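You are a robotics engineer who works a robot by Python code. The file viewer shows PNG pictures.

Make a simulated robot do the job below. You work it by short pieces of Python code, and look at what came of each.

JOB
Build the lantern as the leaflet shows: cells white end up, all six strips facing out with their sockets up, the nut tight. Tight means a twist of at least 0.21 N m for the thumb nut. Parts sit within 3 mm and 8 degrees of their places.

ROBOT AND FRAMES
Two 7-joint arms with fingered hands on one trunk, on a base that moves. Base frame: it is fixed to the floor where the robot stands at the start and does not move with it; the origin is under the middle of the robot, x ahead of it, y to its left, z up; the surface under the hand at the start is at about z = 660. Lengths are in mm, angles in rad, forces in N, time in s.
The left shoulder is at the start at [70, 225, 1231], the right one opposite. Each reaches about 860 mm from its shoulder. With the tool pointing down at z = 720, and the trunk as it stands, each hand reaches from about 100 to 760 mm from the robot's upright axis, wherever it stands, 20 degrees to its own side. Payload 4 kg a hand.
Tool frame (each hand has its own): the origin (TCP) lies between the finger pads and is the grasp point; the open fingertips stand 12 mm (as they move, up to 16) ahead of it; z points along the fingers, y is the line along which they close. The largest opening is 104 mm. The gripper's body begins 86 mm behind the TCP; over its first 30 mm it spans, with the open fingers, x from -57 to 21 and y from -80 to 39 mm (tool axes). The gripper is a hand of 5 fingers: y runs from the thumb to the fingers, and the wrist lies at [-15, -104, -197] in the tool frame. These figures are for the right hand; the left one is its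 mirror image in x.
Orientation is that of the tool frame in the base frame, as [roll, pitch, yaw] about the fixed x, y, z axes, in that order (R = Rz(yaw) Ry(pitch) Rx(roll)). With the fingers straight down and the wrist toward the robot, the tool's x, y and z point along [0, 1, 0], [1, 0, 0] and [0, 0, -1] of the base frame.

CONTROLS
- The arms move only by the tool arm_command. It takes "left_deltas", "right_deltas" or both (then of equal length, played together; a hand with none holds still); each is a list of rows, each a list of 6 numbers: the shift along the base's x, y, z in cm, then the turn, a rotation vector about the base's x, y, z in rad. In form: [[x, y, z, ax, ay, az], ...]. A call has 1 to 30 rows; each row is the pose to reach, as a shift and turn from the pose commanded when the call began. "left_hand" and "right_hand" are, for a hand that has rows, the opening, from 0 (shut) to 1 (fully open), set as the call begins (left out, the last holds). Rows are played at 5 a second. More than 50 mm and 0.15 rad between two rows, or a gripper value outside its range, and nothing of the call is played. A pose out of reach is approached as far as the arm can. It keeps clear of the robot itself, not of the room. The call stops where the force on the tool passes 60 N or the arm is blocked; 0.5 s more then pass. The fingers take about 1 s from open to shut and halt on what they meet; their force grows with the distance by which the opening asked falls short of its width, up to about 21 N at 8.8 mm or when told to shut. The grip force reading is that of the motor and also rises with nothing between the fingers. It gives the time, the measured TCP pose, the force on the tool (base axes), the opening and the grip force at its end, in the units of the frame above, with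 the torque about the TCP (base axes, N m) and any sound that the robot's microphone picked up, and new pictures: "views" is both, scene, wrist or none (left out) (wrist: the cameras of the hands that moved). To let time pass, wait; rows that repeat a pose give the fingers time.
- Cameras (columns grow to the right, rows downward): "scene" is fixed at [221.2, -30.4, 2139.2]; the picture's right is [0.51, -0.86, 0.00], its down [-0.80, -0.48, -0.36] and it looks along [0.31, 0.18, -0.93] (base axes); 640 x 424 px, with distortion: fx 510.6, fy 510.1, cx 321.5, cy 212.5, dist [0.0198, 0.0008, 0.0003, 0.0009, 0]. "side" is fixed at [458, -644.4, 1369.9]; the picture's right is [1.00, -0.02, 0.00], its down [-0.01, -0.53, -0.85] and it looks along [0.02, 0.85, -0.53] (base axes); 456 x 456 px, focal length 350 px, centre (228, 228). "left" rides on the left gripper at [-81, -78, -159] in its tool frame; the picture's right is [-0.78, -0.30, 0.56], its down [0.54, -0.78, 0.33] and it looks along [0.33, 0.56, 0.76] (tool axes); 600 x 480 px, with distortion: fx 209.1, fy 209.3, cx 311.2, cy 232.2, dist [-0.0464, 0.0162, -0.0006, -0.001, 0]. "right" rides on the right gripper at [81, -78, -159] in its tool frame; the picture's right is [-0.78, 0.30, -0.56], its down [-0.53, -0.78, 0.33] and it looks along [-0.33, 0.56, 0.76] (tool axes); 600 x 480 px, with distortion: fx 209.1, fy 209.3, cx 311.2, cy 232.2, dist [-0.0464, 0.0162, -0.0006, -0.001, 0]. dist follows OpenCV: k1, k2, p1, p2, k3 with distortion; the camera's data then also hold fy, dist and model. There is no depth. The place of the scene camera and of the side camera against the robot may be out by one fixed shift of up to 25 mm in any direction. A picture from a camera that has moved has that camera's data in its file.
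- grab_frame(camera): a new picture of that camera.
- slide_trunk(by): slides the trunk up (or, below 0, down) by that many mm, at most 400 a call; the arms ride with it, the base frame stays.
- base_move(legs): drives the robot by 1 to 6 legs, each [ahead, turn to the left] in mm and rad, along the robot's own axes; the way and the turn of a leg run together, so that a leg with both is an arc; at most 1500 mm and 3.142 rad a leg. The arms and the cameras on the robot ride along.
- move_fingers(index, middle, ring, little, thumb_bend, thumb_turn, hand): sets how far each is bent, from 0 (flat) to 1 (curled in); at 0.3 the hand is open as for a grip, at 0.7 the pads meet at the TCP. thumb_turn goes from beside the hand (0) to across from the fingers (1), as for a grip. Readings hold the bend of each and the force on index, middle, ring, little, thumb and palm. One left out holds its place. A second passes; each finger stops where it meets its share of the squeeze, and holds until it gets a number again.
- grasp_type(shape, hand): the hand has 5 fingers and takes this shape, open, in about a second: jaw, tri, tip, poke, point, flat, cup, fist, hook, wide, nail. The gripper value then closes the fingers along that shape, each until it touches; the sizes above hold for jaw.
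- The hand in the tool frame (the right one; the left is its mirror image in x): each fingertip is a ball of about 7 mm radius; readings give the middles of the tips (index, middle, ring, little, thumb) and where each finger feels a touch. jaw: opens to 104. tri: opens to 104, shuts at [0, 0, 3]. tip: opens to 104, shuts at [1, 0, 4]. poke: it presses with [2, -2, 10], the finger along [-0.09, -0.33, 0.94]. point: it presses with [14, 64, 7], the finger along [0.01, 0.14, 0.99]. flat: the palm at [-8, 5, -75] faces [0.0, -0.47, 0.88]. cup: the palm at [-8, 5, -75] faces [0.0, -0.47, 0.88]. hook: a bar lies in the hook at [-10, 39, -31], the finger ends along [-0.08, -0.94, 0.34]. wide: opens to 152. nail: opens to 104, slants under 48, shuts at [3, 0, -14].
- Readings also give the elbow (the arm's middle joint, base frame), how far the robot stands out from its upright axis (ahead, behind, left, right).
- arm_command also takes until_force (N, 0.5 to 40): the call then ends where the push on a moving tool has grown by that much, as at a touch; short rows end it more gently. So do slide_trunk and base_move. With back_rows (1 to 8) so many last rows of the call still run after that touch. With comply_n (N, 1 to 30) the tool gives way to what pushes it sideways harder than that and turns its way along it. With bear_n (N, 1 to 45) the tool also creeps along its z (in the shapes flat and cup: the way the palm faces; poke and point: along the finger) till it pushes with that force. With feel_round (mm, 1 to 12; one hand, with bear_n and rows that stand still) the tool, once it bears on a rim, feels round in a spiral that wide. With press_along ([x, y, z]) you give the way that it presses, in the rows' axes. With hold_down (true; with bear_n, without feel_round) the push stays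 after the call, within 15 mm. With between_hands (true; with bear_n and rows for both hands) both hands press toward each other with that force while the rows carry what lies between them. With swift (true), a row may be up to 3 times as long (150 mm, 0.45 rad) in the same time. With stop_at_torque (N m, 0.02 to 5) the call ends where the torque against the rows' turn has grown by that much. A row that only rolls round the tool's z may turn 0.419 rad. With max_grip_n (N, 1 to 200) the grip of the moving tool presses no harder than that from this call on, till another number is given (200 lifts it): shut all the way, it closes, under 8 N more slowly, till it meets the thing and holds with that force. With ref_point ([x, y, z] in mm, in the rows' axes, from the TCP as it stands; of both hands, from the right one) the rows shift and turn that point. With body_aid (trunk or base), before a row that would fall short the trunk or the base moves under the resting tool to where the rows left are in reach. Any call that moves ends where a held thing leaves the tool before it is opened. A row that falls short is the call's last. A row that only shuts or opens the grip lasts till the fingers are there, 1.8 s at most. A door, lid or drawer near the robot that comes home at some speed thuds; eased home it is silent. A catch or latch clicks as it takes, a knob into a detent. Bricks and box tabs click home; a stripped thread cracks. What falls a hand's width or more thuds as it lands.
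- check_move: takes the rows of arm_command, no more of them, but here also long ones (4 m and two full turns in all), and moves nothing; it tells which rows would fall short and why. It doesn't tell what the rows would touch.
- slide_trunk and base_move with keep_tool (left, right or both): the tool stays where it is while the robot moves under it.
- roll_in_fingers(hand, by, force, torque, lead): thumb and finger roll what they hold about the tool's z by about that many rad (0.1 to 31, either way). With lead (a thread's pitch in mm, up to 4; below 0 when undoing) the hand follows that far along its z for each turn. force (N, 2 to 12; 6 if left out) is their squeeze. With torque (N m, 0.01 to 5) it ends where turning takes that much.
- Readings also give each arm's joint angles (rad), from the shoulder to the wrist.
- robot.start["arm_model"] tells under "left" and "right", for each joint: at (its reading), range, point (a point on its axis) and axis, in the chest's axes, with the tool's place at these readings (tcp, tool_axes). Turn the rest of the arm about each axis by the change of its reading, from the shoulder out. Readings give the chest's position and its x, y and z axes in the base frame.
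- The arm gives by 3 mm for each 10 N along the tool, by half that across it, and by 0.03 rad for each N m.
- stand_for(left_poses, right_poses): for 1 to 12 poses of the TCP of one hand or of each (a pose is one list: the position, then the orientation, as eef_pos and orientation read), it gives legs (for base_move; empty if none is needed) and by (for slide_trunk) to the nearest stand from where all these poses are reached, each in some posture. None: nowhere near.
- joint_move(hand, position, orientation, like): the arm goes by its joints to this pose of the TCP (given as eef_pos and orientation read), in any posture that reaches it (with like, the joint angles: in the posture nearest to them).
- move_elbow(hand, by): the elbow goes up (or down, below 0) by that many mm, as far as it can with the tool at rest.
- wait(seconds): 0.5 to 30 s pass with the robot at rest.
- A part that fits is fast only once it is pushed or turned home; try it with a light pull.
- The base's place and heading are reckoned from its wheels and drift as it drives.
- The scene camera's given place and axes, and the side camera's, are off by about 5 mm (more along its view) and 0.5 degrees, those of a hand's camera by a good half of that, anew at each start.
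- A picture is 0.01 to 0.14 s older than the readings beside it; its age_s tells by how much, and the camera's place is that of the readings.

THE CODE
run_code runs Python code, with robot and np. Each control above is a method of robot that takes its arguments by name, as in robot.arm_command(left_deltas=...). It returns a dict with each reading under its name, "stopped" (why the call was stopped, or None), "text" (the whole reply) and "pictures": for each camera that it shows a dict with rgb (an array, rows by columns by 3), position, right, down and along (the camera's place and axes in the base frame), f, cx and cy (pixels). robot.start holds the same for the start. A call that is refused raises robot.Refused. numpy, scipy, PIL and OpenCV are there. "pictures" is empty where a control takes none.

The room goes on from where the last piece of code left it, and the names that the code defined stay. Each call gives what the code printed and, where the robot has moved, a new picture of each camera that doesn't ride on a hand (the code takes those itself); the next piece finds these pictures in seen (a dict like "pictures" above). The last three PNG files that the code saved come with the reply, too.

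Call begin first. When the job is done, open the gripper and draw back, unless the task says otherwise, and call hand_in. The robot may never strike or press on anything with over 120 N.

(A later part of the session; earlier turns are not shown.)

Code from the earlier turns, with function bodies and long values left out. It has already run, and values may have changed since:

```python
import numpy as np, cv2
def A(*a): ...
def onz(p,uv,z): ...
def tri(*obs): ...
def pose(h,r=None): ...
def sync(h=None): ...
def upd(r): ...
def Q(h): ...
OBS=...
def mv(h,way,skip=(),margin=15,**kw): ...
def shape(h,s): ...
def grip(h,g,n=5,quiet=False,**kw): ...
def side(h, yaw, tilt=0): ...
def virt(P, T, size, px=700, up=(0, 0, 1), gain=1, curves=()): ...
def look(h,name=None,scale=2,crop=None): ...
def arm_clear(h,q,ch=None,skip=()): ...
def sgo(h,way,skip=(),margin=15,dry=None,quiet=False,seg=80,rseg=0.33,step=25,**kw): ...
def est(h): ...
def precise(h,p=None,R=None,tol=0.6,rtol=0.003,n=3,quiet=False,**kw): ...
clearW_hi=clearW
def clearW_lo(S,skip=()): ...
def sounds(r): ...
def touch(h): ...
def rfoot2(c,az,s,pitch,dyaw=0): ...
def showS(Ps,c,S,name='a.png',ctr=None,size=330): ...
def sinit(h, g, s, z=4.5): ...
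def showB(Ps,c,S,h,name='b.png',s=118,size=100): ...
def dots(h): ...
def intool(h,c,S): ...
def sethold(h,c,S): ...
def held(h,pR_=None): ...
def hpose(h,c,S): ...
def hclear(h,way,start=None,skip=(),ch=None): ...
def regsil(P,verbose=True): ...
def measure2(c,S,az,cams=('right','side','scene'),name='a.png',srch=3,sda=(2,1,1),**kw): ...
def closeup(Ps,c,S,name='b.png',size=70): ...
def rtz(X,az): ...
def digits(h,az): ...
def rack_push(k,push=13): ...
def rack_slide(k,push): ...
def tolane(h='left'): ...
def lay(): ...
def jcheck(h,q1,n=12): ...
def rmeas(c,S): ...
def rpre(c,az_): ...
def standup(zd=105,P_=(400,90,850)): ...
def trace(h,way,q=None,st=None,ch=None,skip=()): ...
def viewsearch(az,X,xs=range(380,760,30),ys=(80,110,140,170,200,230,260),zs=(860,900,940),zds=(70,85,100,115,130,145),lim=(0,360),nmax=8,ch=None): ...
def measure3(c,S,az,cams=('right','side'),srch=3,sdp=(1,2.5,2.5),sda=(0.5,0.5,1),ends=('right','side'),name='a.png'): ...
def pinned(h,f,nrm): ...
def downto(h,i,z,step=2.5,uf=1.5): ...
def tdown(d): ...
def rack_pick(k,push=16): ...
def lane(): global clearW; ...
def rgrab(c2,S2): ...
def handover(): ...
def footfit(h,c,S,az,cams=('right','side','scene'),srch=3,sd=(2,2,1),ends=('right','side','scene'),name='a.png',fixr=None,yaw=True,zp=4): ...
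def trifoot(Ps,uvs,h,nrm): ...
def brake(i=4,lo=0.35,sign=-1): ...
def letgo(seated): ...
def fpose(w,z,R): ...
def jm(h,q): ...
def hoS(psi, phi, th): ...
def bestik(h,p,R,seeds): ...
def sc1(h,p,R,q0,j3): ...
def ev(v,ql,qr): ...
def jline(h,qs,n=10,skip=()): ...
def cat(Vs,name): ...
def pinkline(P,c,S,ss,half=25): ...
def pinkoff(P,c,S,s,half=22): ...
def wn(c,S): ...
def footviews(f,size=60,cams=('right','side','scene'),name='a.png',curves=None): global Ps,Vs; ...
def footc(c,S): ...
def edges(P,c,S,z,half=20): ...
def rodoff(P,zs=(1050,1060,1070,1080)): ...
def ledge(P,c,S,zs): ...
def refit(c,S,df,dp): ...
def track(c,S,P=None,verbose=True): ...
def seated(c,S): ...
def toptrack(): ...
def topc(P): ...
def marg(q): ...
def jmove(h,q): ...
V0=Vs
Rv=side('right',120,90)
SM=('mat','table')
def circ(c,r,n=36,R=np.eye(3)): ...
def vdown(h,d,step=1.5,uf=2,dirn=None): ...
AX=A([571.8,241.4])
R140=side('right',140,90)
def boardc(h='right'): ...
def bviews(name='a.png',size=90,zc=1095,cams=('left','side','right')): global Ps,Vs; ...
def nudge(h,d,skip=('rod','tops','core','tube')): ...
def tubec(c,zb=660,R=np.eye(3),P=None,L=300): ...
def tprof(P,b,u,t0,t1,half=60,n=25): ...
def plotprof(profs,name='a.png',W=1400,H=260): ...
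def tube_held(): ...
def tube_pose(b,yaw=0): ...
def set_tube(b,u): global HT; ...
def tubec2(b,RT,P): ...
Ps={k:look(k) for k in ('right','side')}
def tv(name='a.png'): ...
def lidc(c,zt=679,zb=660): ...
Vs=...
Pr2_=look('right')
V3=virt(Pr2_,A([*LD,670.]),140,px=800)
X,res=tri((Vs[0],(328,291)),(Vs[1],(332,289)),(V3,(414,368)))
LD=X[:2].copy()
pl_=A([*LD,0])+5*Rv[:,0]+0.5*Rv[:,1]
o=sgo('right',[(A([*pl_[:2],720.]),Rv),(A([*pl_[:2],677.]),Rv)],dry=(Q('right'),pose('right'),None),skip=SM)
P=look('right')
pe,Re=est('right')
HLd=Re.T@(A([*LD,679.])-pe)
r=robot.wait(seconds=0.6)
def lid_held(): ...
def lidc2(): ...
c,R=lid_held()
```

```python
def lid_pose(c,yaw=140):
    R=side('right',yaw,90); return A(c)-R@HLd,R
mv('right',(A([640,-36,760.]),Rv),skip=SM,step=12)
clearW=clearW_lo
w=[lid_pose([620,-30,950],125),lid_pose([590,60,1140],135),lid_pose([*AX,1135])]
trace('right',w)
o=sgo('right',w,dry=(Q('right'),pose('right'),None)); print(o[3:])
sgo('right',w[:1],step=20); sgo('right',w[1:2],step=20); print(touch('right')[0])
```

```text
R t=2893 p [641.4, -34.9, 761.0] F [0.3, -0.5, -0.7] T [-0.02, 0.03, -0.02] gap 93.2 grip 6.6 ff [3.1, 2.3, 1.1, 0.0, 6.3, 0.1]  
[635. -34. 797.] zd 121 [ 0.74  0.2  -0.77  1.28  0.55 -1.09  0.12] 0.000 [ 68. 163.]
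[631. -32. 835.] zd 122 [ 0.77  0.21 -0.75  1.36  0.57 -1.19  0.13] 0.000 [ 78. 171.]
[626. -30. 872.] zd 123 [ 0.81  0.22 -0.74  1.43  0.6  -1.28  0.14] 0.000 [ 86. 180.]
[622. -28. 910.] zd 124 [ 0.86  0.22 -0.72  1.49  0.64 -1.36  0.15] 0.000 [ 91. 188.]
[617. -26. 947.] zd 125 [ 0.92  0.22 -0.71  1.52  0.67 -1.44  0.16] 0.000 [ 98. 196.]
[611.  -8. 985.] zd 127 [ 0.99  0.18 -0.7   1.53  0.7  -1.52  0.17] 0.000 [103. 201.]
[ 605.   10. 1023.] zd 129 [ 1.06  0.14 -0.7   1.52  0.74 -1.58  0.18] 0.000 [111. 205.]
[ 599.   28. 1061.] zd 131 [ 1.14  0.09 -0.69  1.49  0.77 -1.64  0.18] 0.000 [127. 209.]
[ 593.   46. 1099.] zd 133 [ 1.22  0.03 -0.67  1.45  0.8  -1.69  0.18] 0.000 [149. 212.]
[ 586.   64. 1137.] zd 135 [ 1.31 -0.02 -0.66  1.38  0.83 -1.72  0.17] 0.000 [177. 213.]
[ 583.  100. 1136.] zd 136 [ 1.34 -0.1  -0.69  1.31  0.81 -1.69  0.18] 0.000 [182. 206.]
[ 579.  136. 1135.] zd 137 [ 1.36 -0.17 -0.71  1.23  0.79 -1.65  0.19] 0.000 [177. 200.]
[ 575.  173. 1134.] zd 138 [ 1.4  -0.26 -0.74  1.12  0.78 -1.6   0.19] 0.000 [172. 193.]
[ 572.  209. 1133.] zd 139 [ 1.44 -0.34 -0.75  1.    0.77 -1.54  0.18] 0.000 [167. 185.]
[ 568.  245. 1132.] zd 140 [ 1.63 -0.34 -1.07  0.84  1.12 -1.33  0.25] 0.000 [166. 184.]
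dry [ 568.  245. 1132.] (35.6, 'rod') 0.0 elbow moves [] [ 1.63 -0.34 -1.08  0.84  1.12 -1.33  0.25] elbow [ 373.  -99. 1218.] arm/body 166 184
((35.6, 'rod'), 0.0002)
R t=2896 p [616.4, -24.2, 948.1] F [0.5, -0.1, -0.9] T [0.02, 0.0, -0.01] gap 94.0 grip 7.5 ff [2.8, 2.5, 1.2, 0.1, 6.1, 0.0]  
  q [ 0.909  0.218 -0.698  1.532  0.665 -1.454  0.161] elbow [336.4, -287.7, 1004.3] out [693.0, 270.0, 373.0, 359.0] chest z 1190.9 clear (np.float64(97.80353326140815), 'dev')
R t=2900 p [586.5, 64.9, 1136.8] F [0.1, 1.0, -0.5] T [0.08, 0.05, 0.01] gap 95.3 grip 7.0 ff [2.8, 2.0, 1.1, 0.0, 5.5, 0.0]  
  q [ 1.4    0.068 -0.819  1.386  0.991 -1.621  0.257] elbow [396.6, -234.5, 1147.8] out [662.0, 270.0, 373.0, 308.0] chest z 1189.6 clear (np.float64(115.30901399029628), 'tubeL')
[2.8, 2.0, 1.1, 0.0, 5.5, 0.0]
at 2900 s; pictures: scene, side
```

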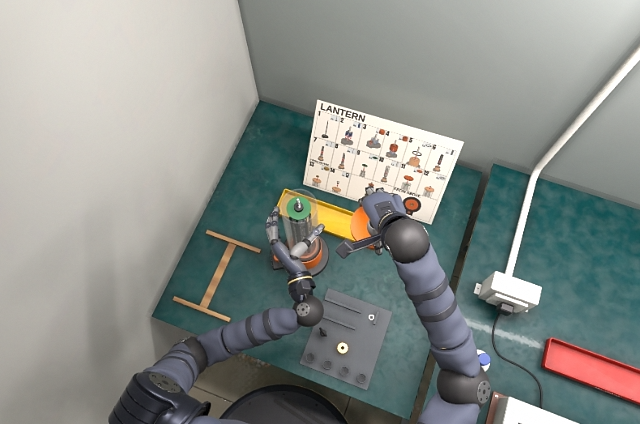

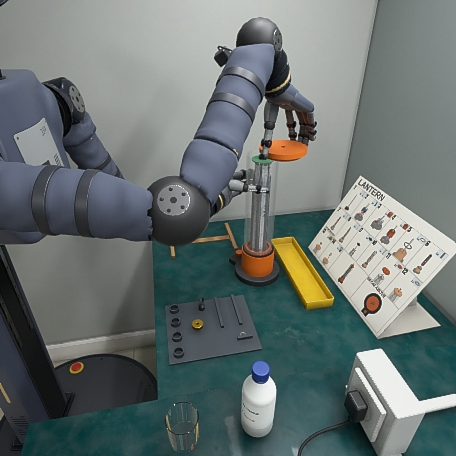

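```python
r=robot.move_elbow(hand='right',by=110); upd(r); sync('right'); print(np.round(Q('right'),2),r['right_elbow'])
sgo('right',[lid_pose([*AX,1135])],step=15)
p_,R_=lid_pose([*AX,1122]); precise('right',p_,R_,skip=('rod',))
def lviews(name='a.png',size=140,zc=1095):
    global Ps,Vs
    Ps={k:look(k) for k in ('left','side','right')}
    cur=lidc2()+[A([[*AX,z] for z in np.arange(1058,1094.1,4)])]
    Vs=[virt(P,A([*AX,zc]),size,px=660,curves=cur) for P in Ps.values()]; cat(Vs,name)
lviews(); print(touch('right'))
```

```text
[ 1.78  0.25 -1.41  1.38  1.48 -1.21  0.4 ] [387.9, -287.5, 1256.9]
R t=2906 p [566.8, 242.2, 1132.7] F [-0.3, 0.1, -0.6] T [0.0, 0.0, -0.02] gap 95.4 grip 7.3 ff [2.6, 2.0, 1.1, 0.0, 5.5, 0.0]  
  q [ 1.82  -0.274 -1.461  0.859  1.538 -1.14   0.312] elbow [371.5, -114.1, 1270.1] out [641.0, 270.0, 373.0, 308.0] chest z 1190.8 clear (np.float64(48.44713035678176), 'rod')
precise right 2 [ 568.   244.9 1118.9] err [0.31 0.7  0.14] [0.05 0.38 0.08]
[[2.6, 2.0, 1.3, 0.0, 5.6, 0.0], [[6.0, 55.2, 3.3], [-10.3, 52.9, 4.5], [-26.6, 50.1, 0.1], [-43.1, 49.8, -15.2], [1.4, -55.4, 2.8]], [[5.6, 48.5, 0.0], [-11.3, 48.5, 4.5], [-24.6, 44.7, -0.1], None, [0.8, -49.0, 0.4]]]
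at 2909 s; pictures: scene, side, a.png
```

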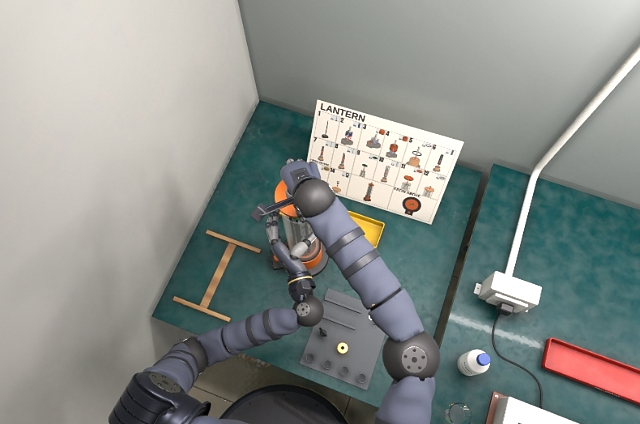

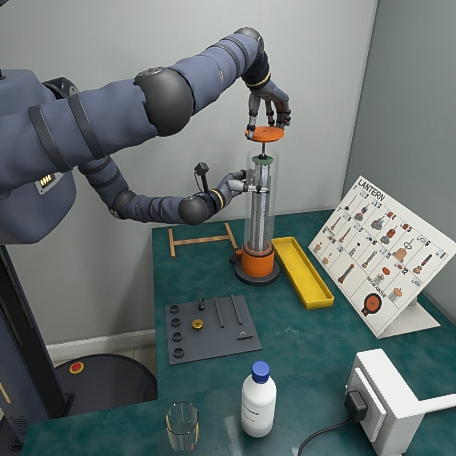

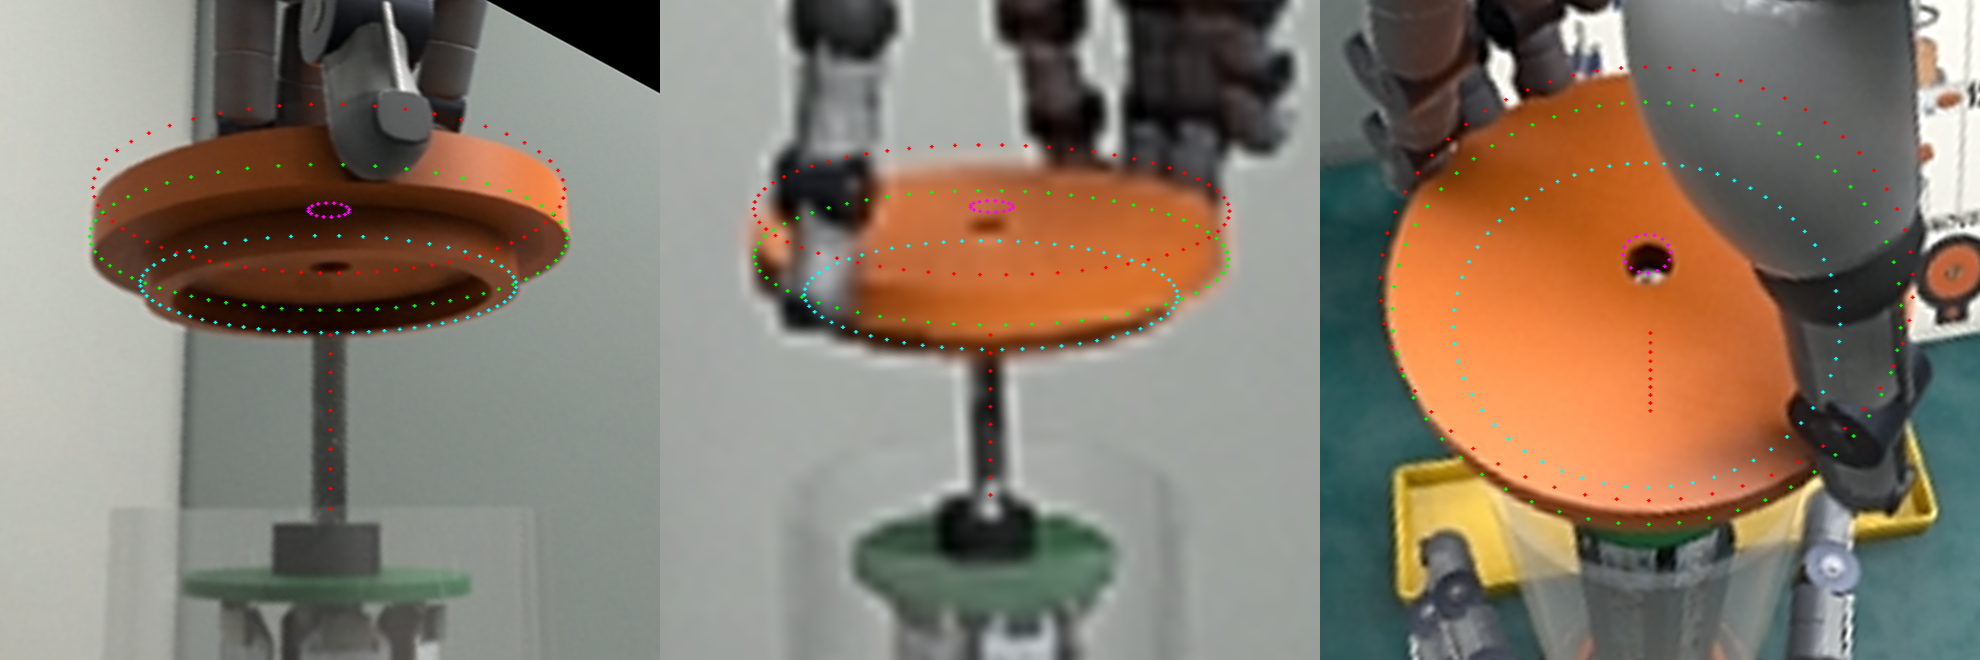

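```python
SK4=('rod','tops','core','board','tubeL')
pe,Re=est('right'); pA=pe.copy()
precise('right',pA+A([0,0,-10.]),R140,skip=SK4,tol=0.4)
lviews('b.png')
r=vdown('right',16,step=1.0,uf=1.5)
lviews(zc=1085)
```

```text
precise right 2 [ 568.3  245.6 1109.1] err [-0.15  0.78  0.17] [-0.    0.45 -0.46]
vdown [ 568.1  246.  1093.6] F [-0.3, -0.4, -0.8] ff [2.2, 1.9, 1.3, 0.0, 5.6, 0.0] None []
at 2916 s; pictures: scene, side, b.png, a.png
```

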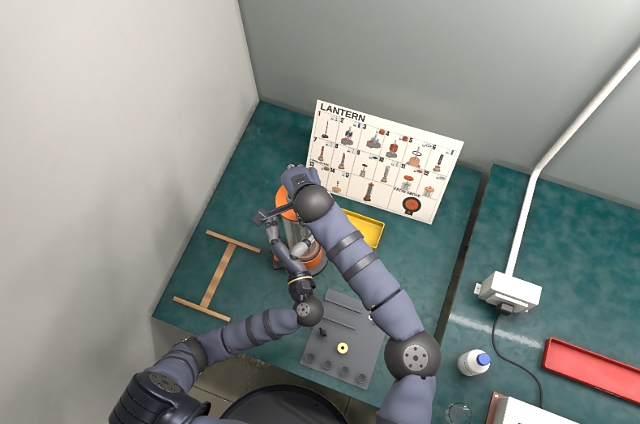

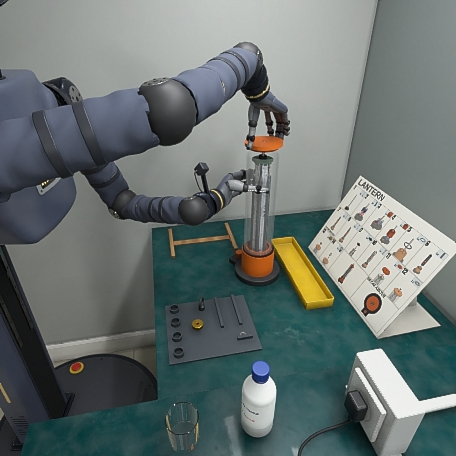

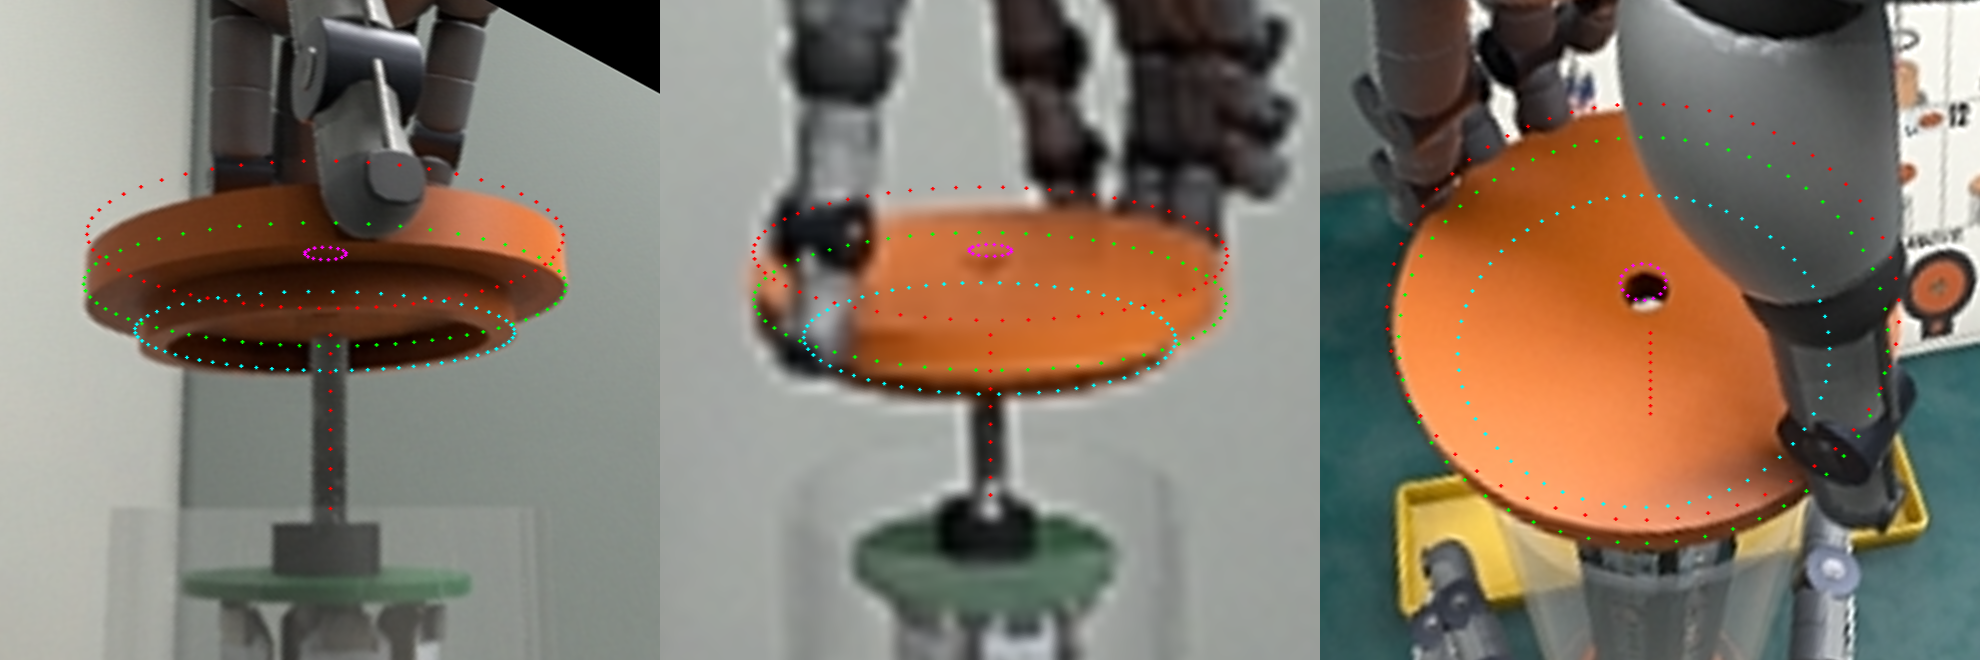

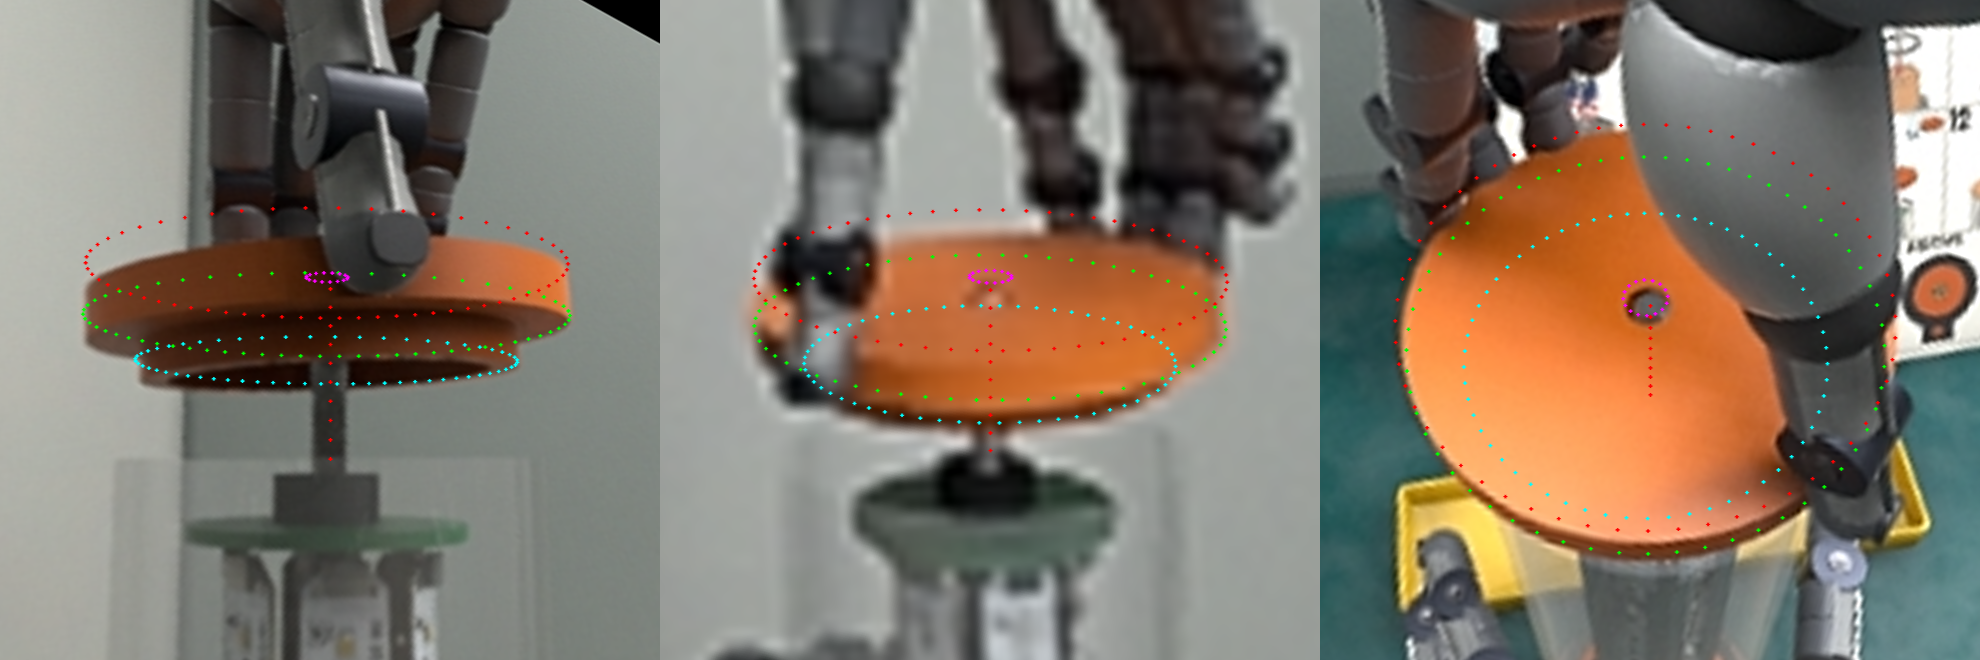

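```python
r=vdown('right',28,step=1.0,uf=2.0)
print(touch('right'))
lviews(zc=1065)
```

```text
vdown [ 568.   246.6 1069. ] F [-1.4, -0.2, 0.7] ff [4.8, 1.7, 0.7, 0.0, 6.5, 0.0] stopped in row 27 (right hand): the force on the tool changed by as much as was asked; the commanded pose now lies on the row's line, as far along as the tool got []
[[4.8, 1.7, 0.7, 0.0, 6.5, 0.0], [[4.1, 54.5, 4.1], [-10.3, 52.9, 4.5], [-26.3, 49.3, 1.5], [-43.1, 49.8, -15.2], [-0.2, -55.0, 3.0]], [[5.2, 46.7, 1.0], [-11.1, 46.9, 3.8], [-24.1, 43.7, 1.4], None, [0.5, -49.0, 0.0]]]
at 2922 s; pictures: scene, side, a.png
```

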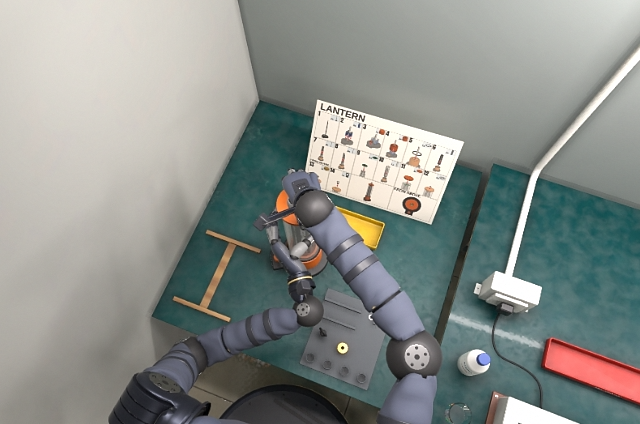

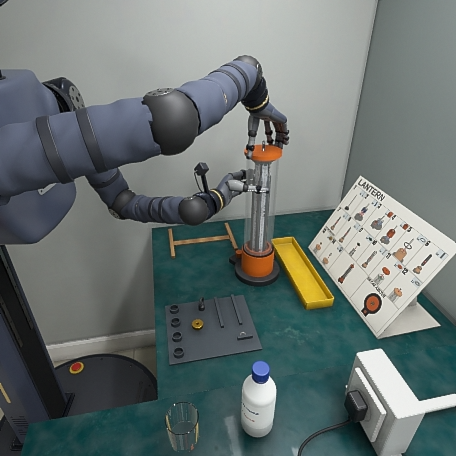

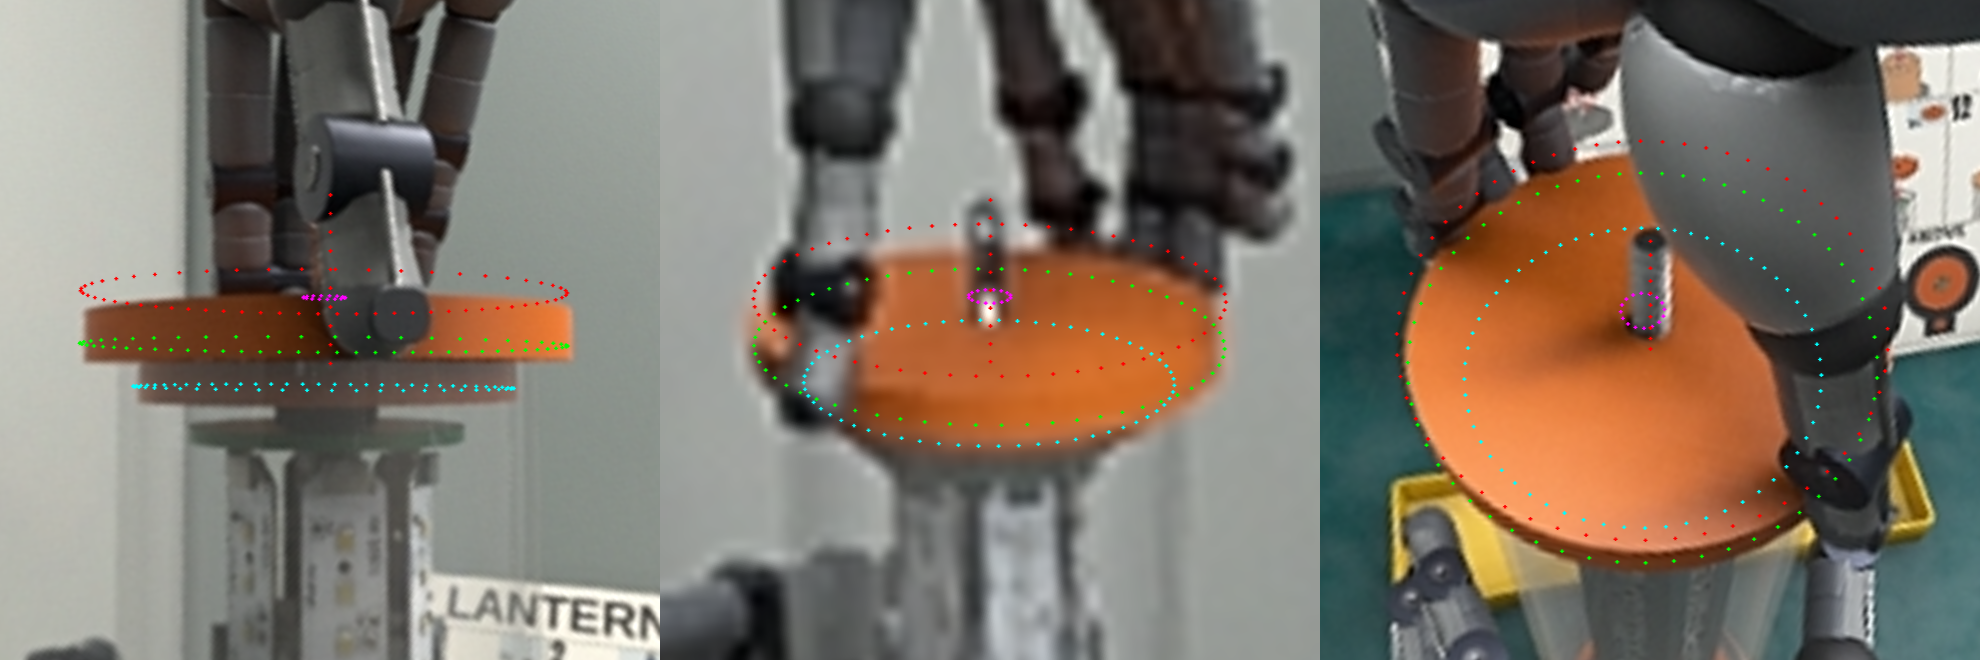

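```python
r=grip('right',0.8); print(sounds(r))
pe,Re=est('right')
r=mv('right',(pe+A([0,0,60.]),R140),skip=SK4,step=8,until_force=3)
Ps={k:look(k) for k in ('left','side','right')}
cur=[A([[*AX,z] for z in (1058.5,1069,1094)])]
Vs=[virt(P,A([*AX,1070.]),120,px=660,curves=cur) for P in Ps.values()]; cat(Vs,'a.png')
PLrod=Ps['left']
```

```text
R t=2924 p [567.4, 247.2, 1068.6] F [0.0, 0.8, 0.2] T [-0.01, -0.01, 0.05] gap 117.9 grip 0.1 ff [0.0, 0.0, 0.1, 0.0, 0.0, 0.0]  
[]
R t=2926 p [568.9, 244.7, 1129.0] F [0.3, 1.0, -0.2] T [-0.01, -0.01, 0.02] gap 117.9 grip 0.1 ff [0.0, 0.1, 0.0, 0.0, 0.0, 0.0]
at 2927 s; pictures: scene, side, a.png
```

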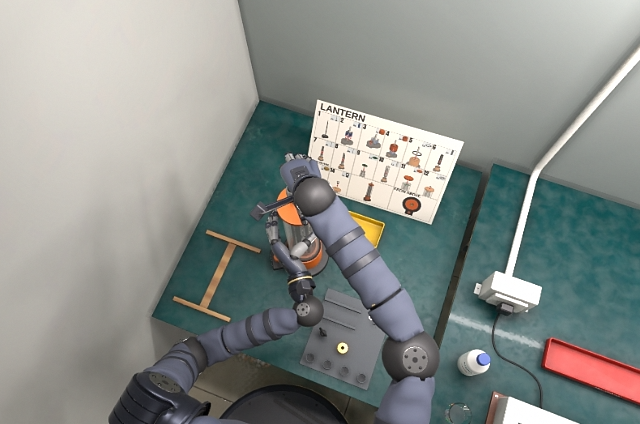

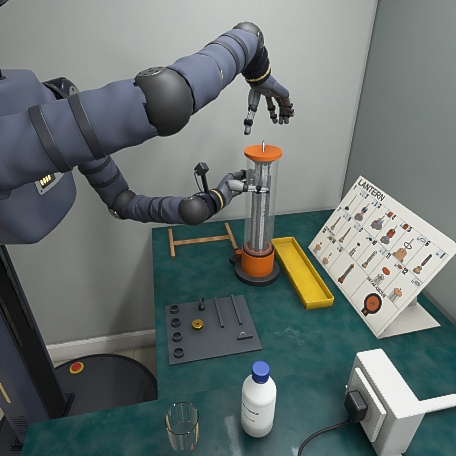

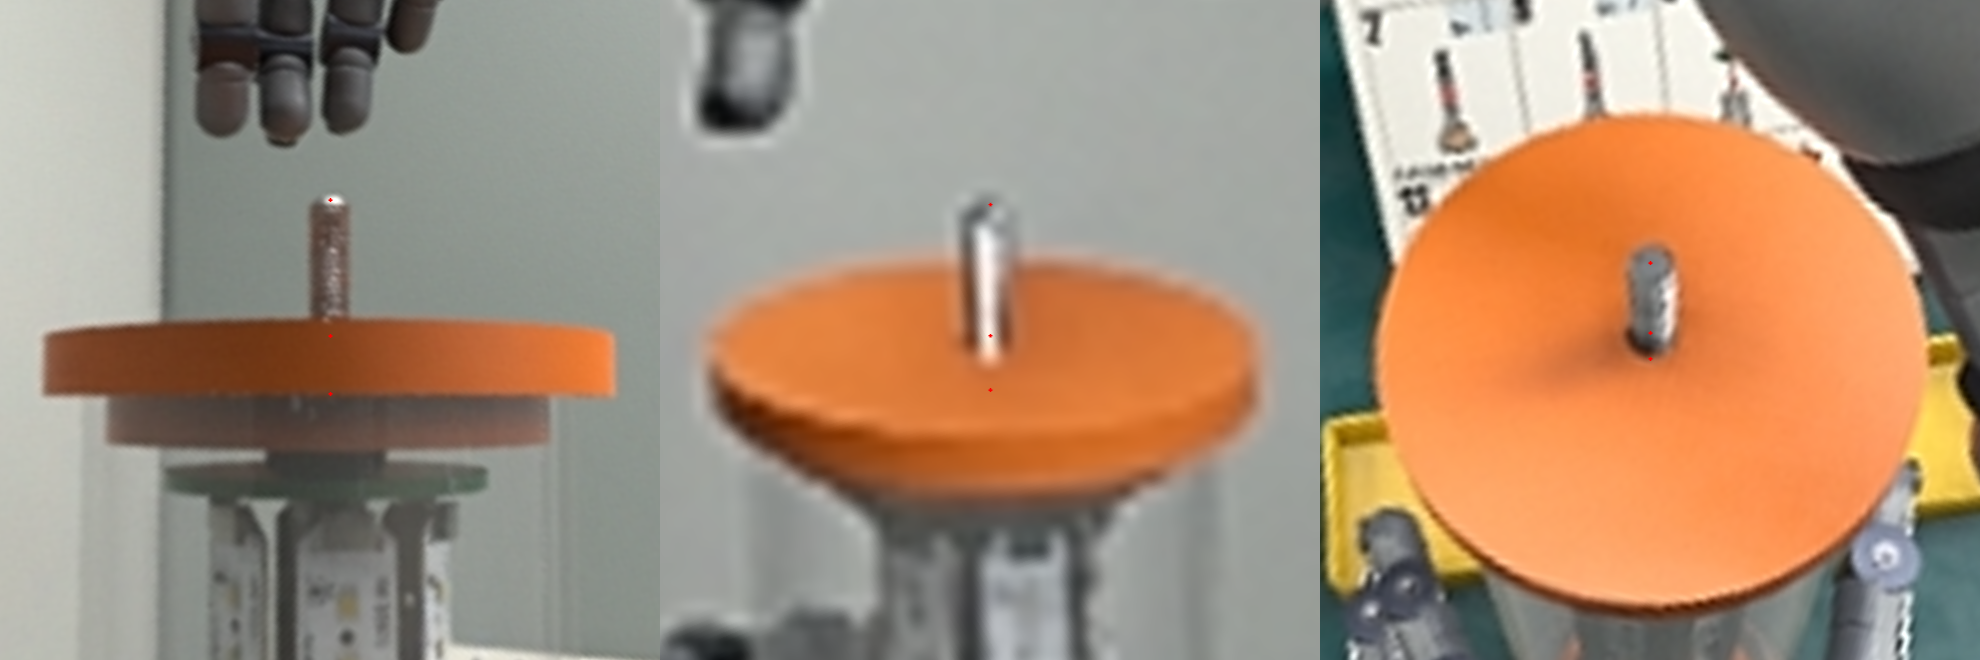

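```python
OBS['lid']=(A([*AX]),51,1070)
r=shape('right','nail'); print(touch('right')[1])
for g in (0.45,0.26,0.15,0.05):
    r=grip('right',g); print(g,r['right_finger_gap'],touch('right')[1])
r=grip('right',0.26)
for uv in ((420,95),(368,428),(487,100),(445,430)): print(onz(V0[2],uv,672))
print(onz(V0[2],(405,478),666))
```

```text
[[0.2, 54.4, 4.1], [-9.8, -2.9, -45.9], [-25.6, -6.5, -51.1], [-37.4, -7.8, -56.7], [0.2, -59.7, 1.0]]
R t=2930 p [568.9, 244.8, 1128.8] F [0.4, -0.7, -0.3] T [-0.02, 0.02, -0.05] gap 46.9 grip 0.1 ff [0.0, 0.1, 0.0, 0.0, 0.0, 0.0]  
0.45 46.9 [[0.7, 30.6, -14.3], [-8.7, -3.1, -47.1], [-25.1, -6.7, -55.0], [-36.1, -7.8, -62.6], [1.3, -31.1, -14.9]]
R t=2932 p [568.9, 244.8, 1128.8] F [0.1, -0.6, -0.4] T [0.02, 0.0, -0.02] gap 26.5 grip 0.0 ff [0.0, 0.1, 0.1, 0.0, 0.1, 0.0]  
0.26 26.5 [[2.0, 20.6, -13.3], [-9.1, -4.3, -46.9], [-25.1, -6.7, -55.0], [-36.1, -7.8, -62.6], [2.7, -21.5, -15.4]]
R t=2934 p [568.9, 244.8, 1128.8] F [0.1, -0.7, -0.4] T [-0.02, 0.04, 0.01] gap 15.8 grip 0.0 ff [0.1, 0.0, 0.0, 0.0, 0.0, 0.0]  
0.15 15.8 [[2.6, 15.0, -13.3], [-8.8, -4.2, -47.4], [-25.1, -6.7, -55.0], [-37.3, -7.7, -61.6], [2.2, -15.1, -16.1]]
R t=2936 p [568.9, 244.8, 1128.8] F [0.0, -0.7, 0.7] T [-0.01, 0.0, -0.02] gap 5.6 grip 0.1 ff [0.1, 0.0, 0.2, 0.1, 0.0, 0.1]  
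0.05 5.6 [[3.9, 10.8, -13.0], [-9.0, -3.9, -46.9], [-25.1, -6.7, -55.0], [-36.2, -8.0, -62.6], [3.0, -11.3, -14.4]]
R t=2937 p [568.9, 244.8, 1128.8] F [-0.1, -0.6, -0.2] T [-0.01, -0.02, 0.01] gap 26.0 grip 0.0 ff [0.1, 0.0, 0.0, 0.0, 0.1, 0.0]  
[536.443 -25.039 672.   ]
[497.6  -32.17 672.  ]
[538.086 -31.759 672.   ]
[499.782 -39.174 672.   ]
[496.678 -36.388 666.   ]
at 2937 s; pictures: scene, side
```

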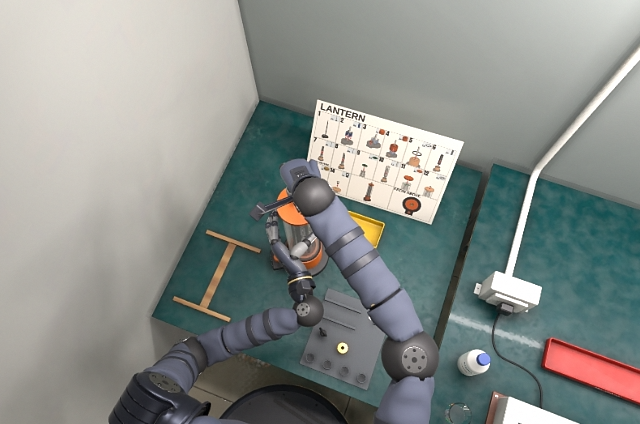

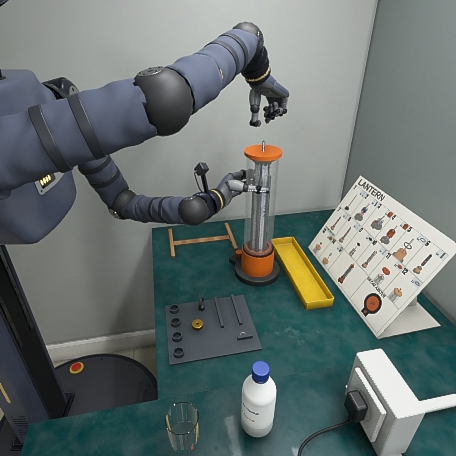

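```python
WS=A([511.7,-20.1]); Rw=side('right',100.5,90)
w=[(A([590,60,1150.]),side('right',135,90)),(A([590,-60,1000.]),side('right',125,90)),(A([580,-70,760.]),side('right',110,90)),(A([*WS,705.])-2.3*Rw[:,0],Rw)]
o=sgo('right',w,dry=(Q('right'),pose('right'),None),skip=SM); print(o[3:])
trace('right',w)
```

```text
dry [512. -22. 705.] (41.2, 'rod') 0 elbow moves [] [ 0.97  0.39 -1.71  1.58  0.3  -1.06  1.43] elbow [ 326. -333. 1013.] arm/body 82 201
((41.2, 'rod'), 0)
[ 573.  209. 1133.] zd 139 [ 1.81 -0.16 -1.45  1.    1.51 -1.15  0.36] 0.000 [176. 194.]
[ 577.  172. 1137.] zd 138 [ 1.81 -0.05 -1.45  1.12  1.51 -1.16  0.38] 0.000 [183. 206.]
[ 581.  135. 1141.] zd 137 [ 1.81  0.06 -1.45  1.22  1.51 -1.18  0.39] 0.000 [189. 217.]
[ 586.   97. 1146.] zd 136 [ 1.81  0.16 -1.44  1.3   1.52 -1.19  0.39] 0.000 [193. 228.]
[ 590.   60. 1150.] zd 135 [ 1.81  0.25 -1.43  1.36  1.53 -1.2   0.37] 0.000 [198. 239.]
[ 590.   36. 1120.] zd 133 [ 1.77  0.33 -1.46  1.46  1.48 -1.17  0.43] 0.000 [201. 250.]
[ 590.   12. 1090.] zd 131 [ 1.73  0.41 -1.5   1.54  1.43 -1.13  0.47] 0.000 [204. 260.]
[ 590.  -12. 1060.] zd 129 [ 1.69  0.48 -1.53  1.61  1.37 -1.09  0.51] 0.000 [207. 269.]
[ 590.  -36. 1030.] zd 127 [ 1.64  0.55 -1.56  1.66  1.32 -1.05  0.55] 0.000 [209. 276.]
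[ 590.  -60. 1000.] zd 125 [ 1.6   0.61 -1.59  1.7   1.26 -1.    0.58] 0.000 [210. 281.]
[588. -62. 960.] zd 123 [ 1.53  0.61 -1.63  1.71  1.15 -0.96  0.67] 0.000 [210. 279.]
[587. -63. 920.] zd 120 [ 1.47  0.6  -1.66  1.71  1.03 -0.93  0.77] 0.000 [186. 276.]
[585. -65. 880.] zd 118 [ 1.4   0.59 -1.69  1.69  0.92 -0.9   0.86] 0.000 [155. 273.]
[583. -67. 840.] zd 115 [ 1.33  0.57 -1.71  1.65  0.81 -0.87  0.94] 0.000 [124. 269.]
[582. -68. 800.] zd 112 [ 1.25  0.54 -1.72  1.6   0.7  -0.84  1.02] 0.000 [ 96. 263.]
[580. -70. 760.] zd 110 [ 1.17  0.51 -1.73  1.53  0.61 -0.81  1.1 ] 0.000 [ 71. 256.]
[557. -54. 742.] zd 107 [ 1.11  0.48 -1.72  1.56  0.49 -0.9   1.23] 0.000 [ 72. 239.]
[535. -38. 723.] zd 104 [ 1.04  0.44 -1.72  1.58  0.39 -0.98  1.34] 0.000 [ 81. 221.]
[512. -22. 705.] zd 101 [ 0.98  0.39 -1.72  1.58  0.31 -1.05  1.44] 0.000 [ 83. 202.]
at 2937 s; pictures: none, as the robot has not moved
```

```python
for w_ in w[:3]: sgo('right',[w_],quiet=True)
clearW=clearW_hi
sgo('right',w[3:],skip=SM)
precise('right',A([*WS,680.])-2.3*Rw[:,0],Rw,skip=SM)
def wviews(c,name='a.png',size=60):
    global Ps,Vs
    Ps={k:look(k) for k in ('right','side')}
    cur=[circ(c,8.3,24),circ(c,4.2,12)]
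    Vs=[virt(Ps['right'],c+A([0,0,6]),size,px=900,curves=cur,gain=1.3),virt(Ps['side'],c+A([0,0,6]),size*1.5,px=900,curves=cur)]; cat(Vs,name)
wviews(A([*WS,667.5])); print(touch('right')[1])
```

```text
R t=2951 p [514.8, -24.3, 706.6] F [0.1, -0.2, 0.7] T [-0.02, -0.01, 0.03] gap 26.2 grip 0.0 ff [0.0, 0.1, 0.0, 0.0, 0.0, 0.0]  
  q [ 0.976  0.401 -1.71   1.588  0.295 -1.054  1.435] elbow [323.9, -336.6, 1010.4] out [589.0, 270.0, 373.0, 403.0] chest z 1190.4 clear (np.float64(21.94253284041838), 'mat')
precise right 2 [512.1 -22.4 680. ] err [ 0.14 -0.12 -0.06] [-0.37  0.05 -0.22]
[[2.5, 20.8, -12.8], [-9.0, -3.9, -46.9], [-25.1, -6.7, -55.0], [-36.2, -8.0, -62.6], [1.9, -20.9, -14.4]]
at 2954 s; pictures: scene, side, a.png
```

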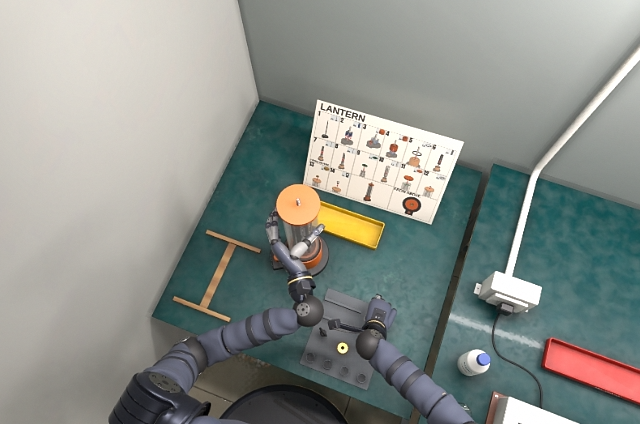

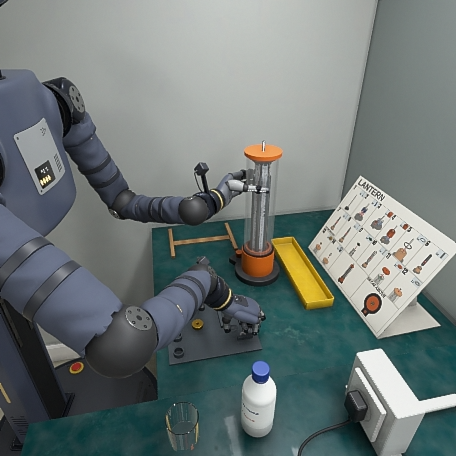

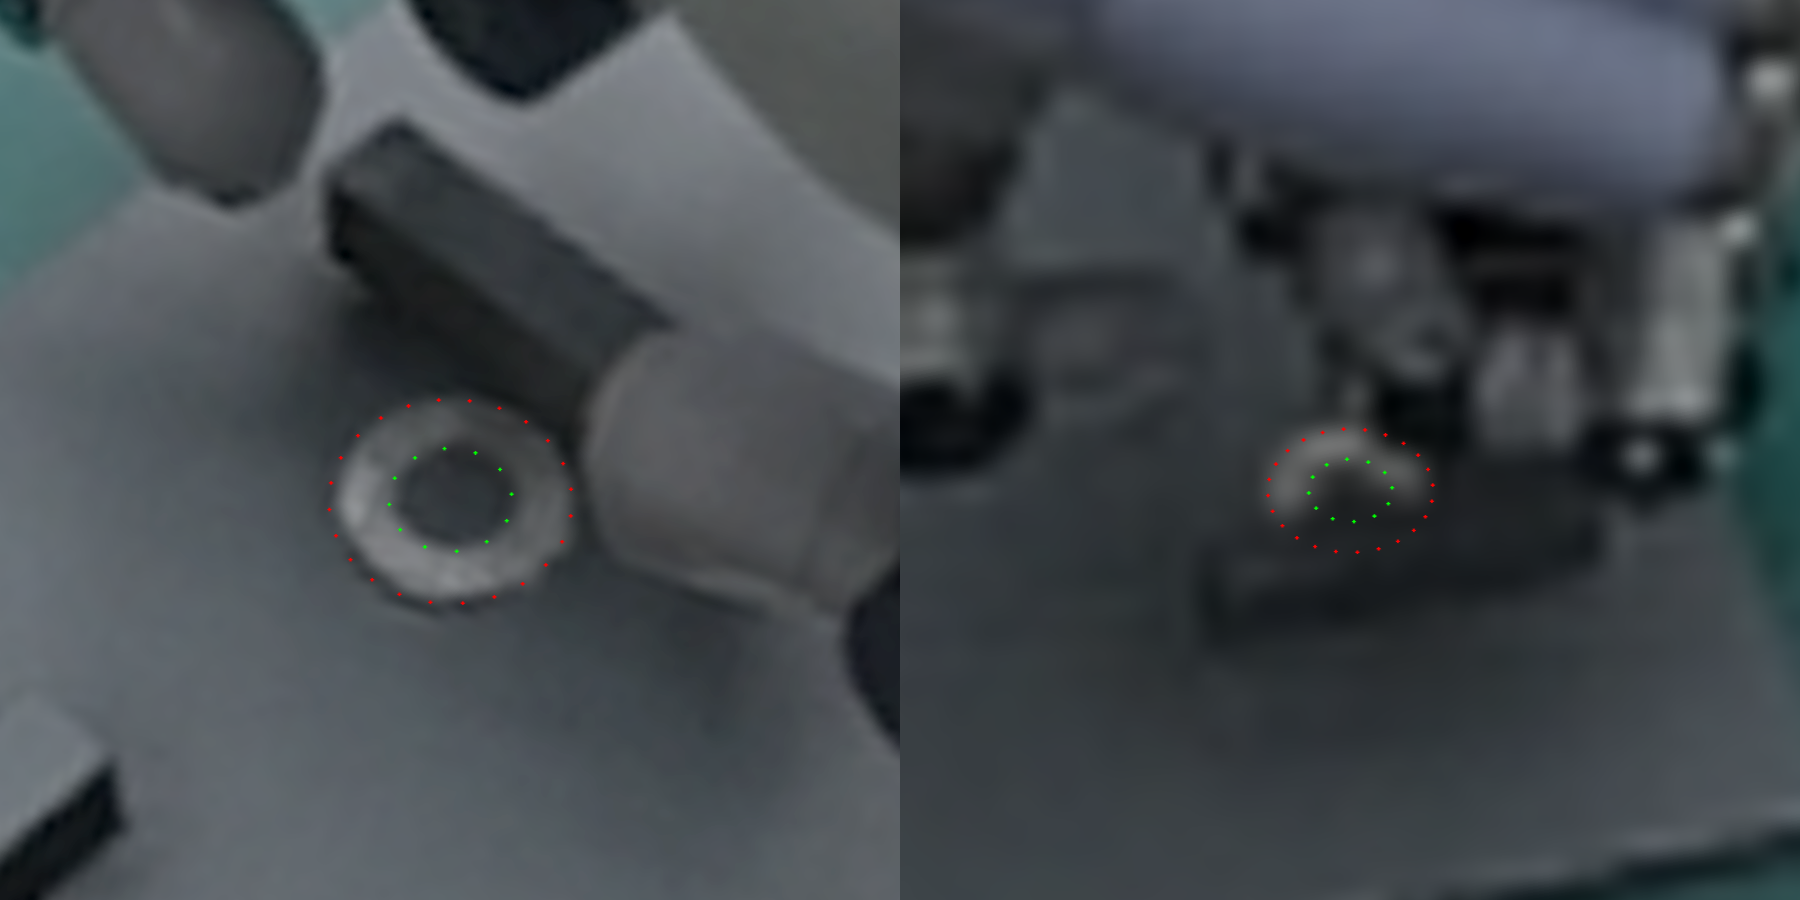

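```python
pw=A([*WS,0])+A([0.4,-0.3,0])-1.7*Rw[:,0]
precise('right',A([*pw[:2],668.]),Rw,skip=SM,until_force=3)
print(touch('right'))
r=vdown('right',14,step=0.8,uf=3)
r=robot.wait(seconds=0.5); upd(r); print(r['right_mean force'],touch('right'))
wviews(A([*WS,668.]))
```

```text
precise right 2 [512.4 -22.1 668. ] err [-0.23  0.31  0.79] [-0.18 -0.33 -0.18]
[[0.0, 0.0, 0.0, 0.0, 0.0, 0.2], [[2.5, 20.8, -12.8], [-9.0, -3.9, -46.9], [-25.1, -6.7, -55.0], [-36.2, -8.0, -62.6], [1.9, -20.9, -14.4]], [[5.2, 46.7, 1.0], [-11.1, 46.9, 3.8], [-24.1, 43.7, 1.4], None, [0.5, -49.0, 0.0]]]
vdown [513.5 -22.4 659.7] F [0.3, 0.3, 0.4] ff [1.0, 0.0, 0.0, 0.0, 0.1, 0.0] stopped in row 15 (right hand): the force on the tool changed by as much as was asked; the commanded pose now lies on the row's line, as far along as the tool got []
[0.17, -0.01, 0.65] [[0.4, 0.0, 0.0, 0.0, 0.3, 0.1], [[1.7, 21.4, -14.6], [-9.0, -3.9, -46.9], [-25.1, -6.7, -55.0], [-36.2, -8.0, -62.6], [1.9, -20.9, -14.4]], [[5.2, 17.1, -7.4], None, None, None, None]]
at 2961 s; pictures: scene, side, a.png
```

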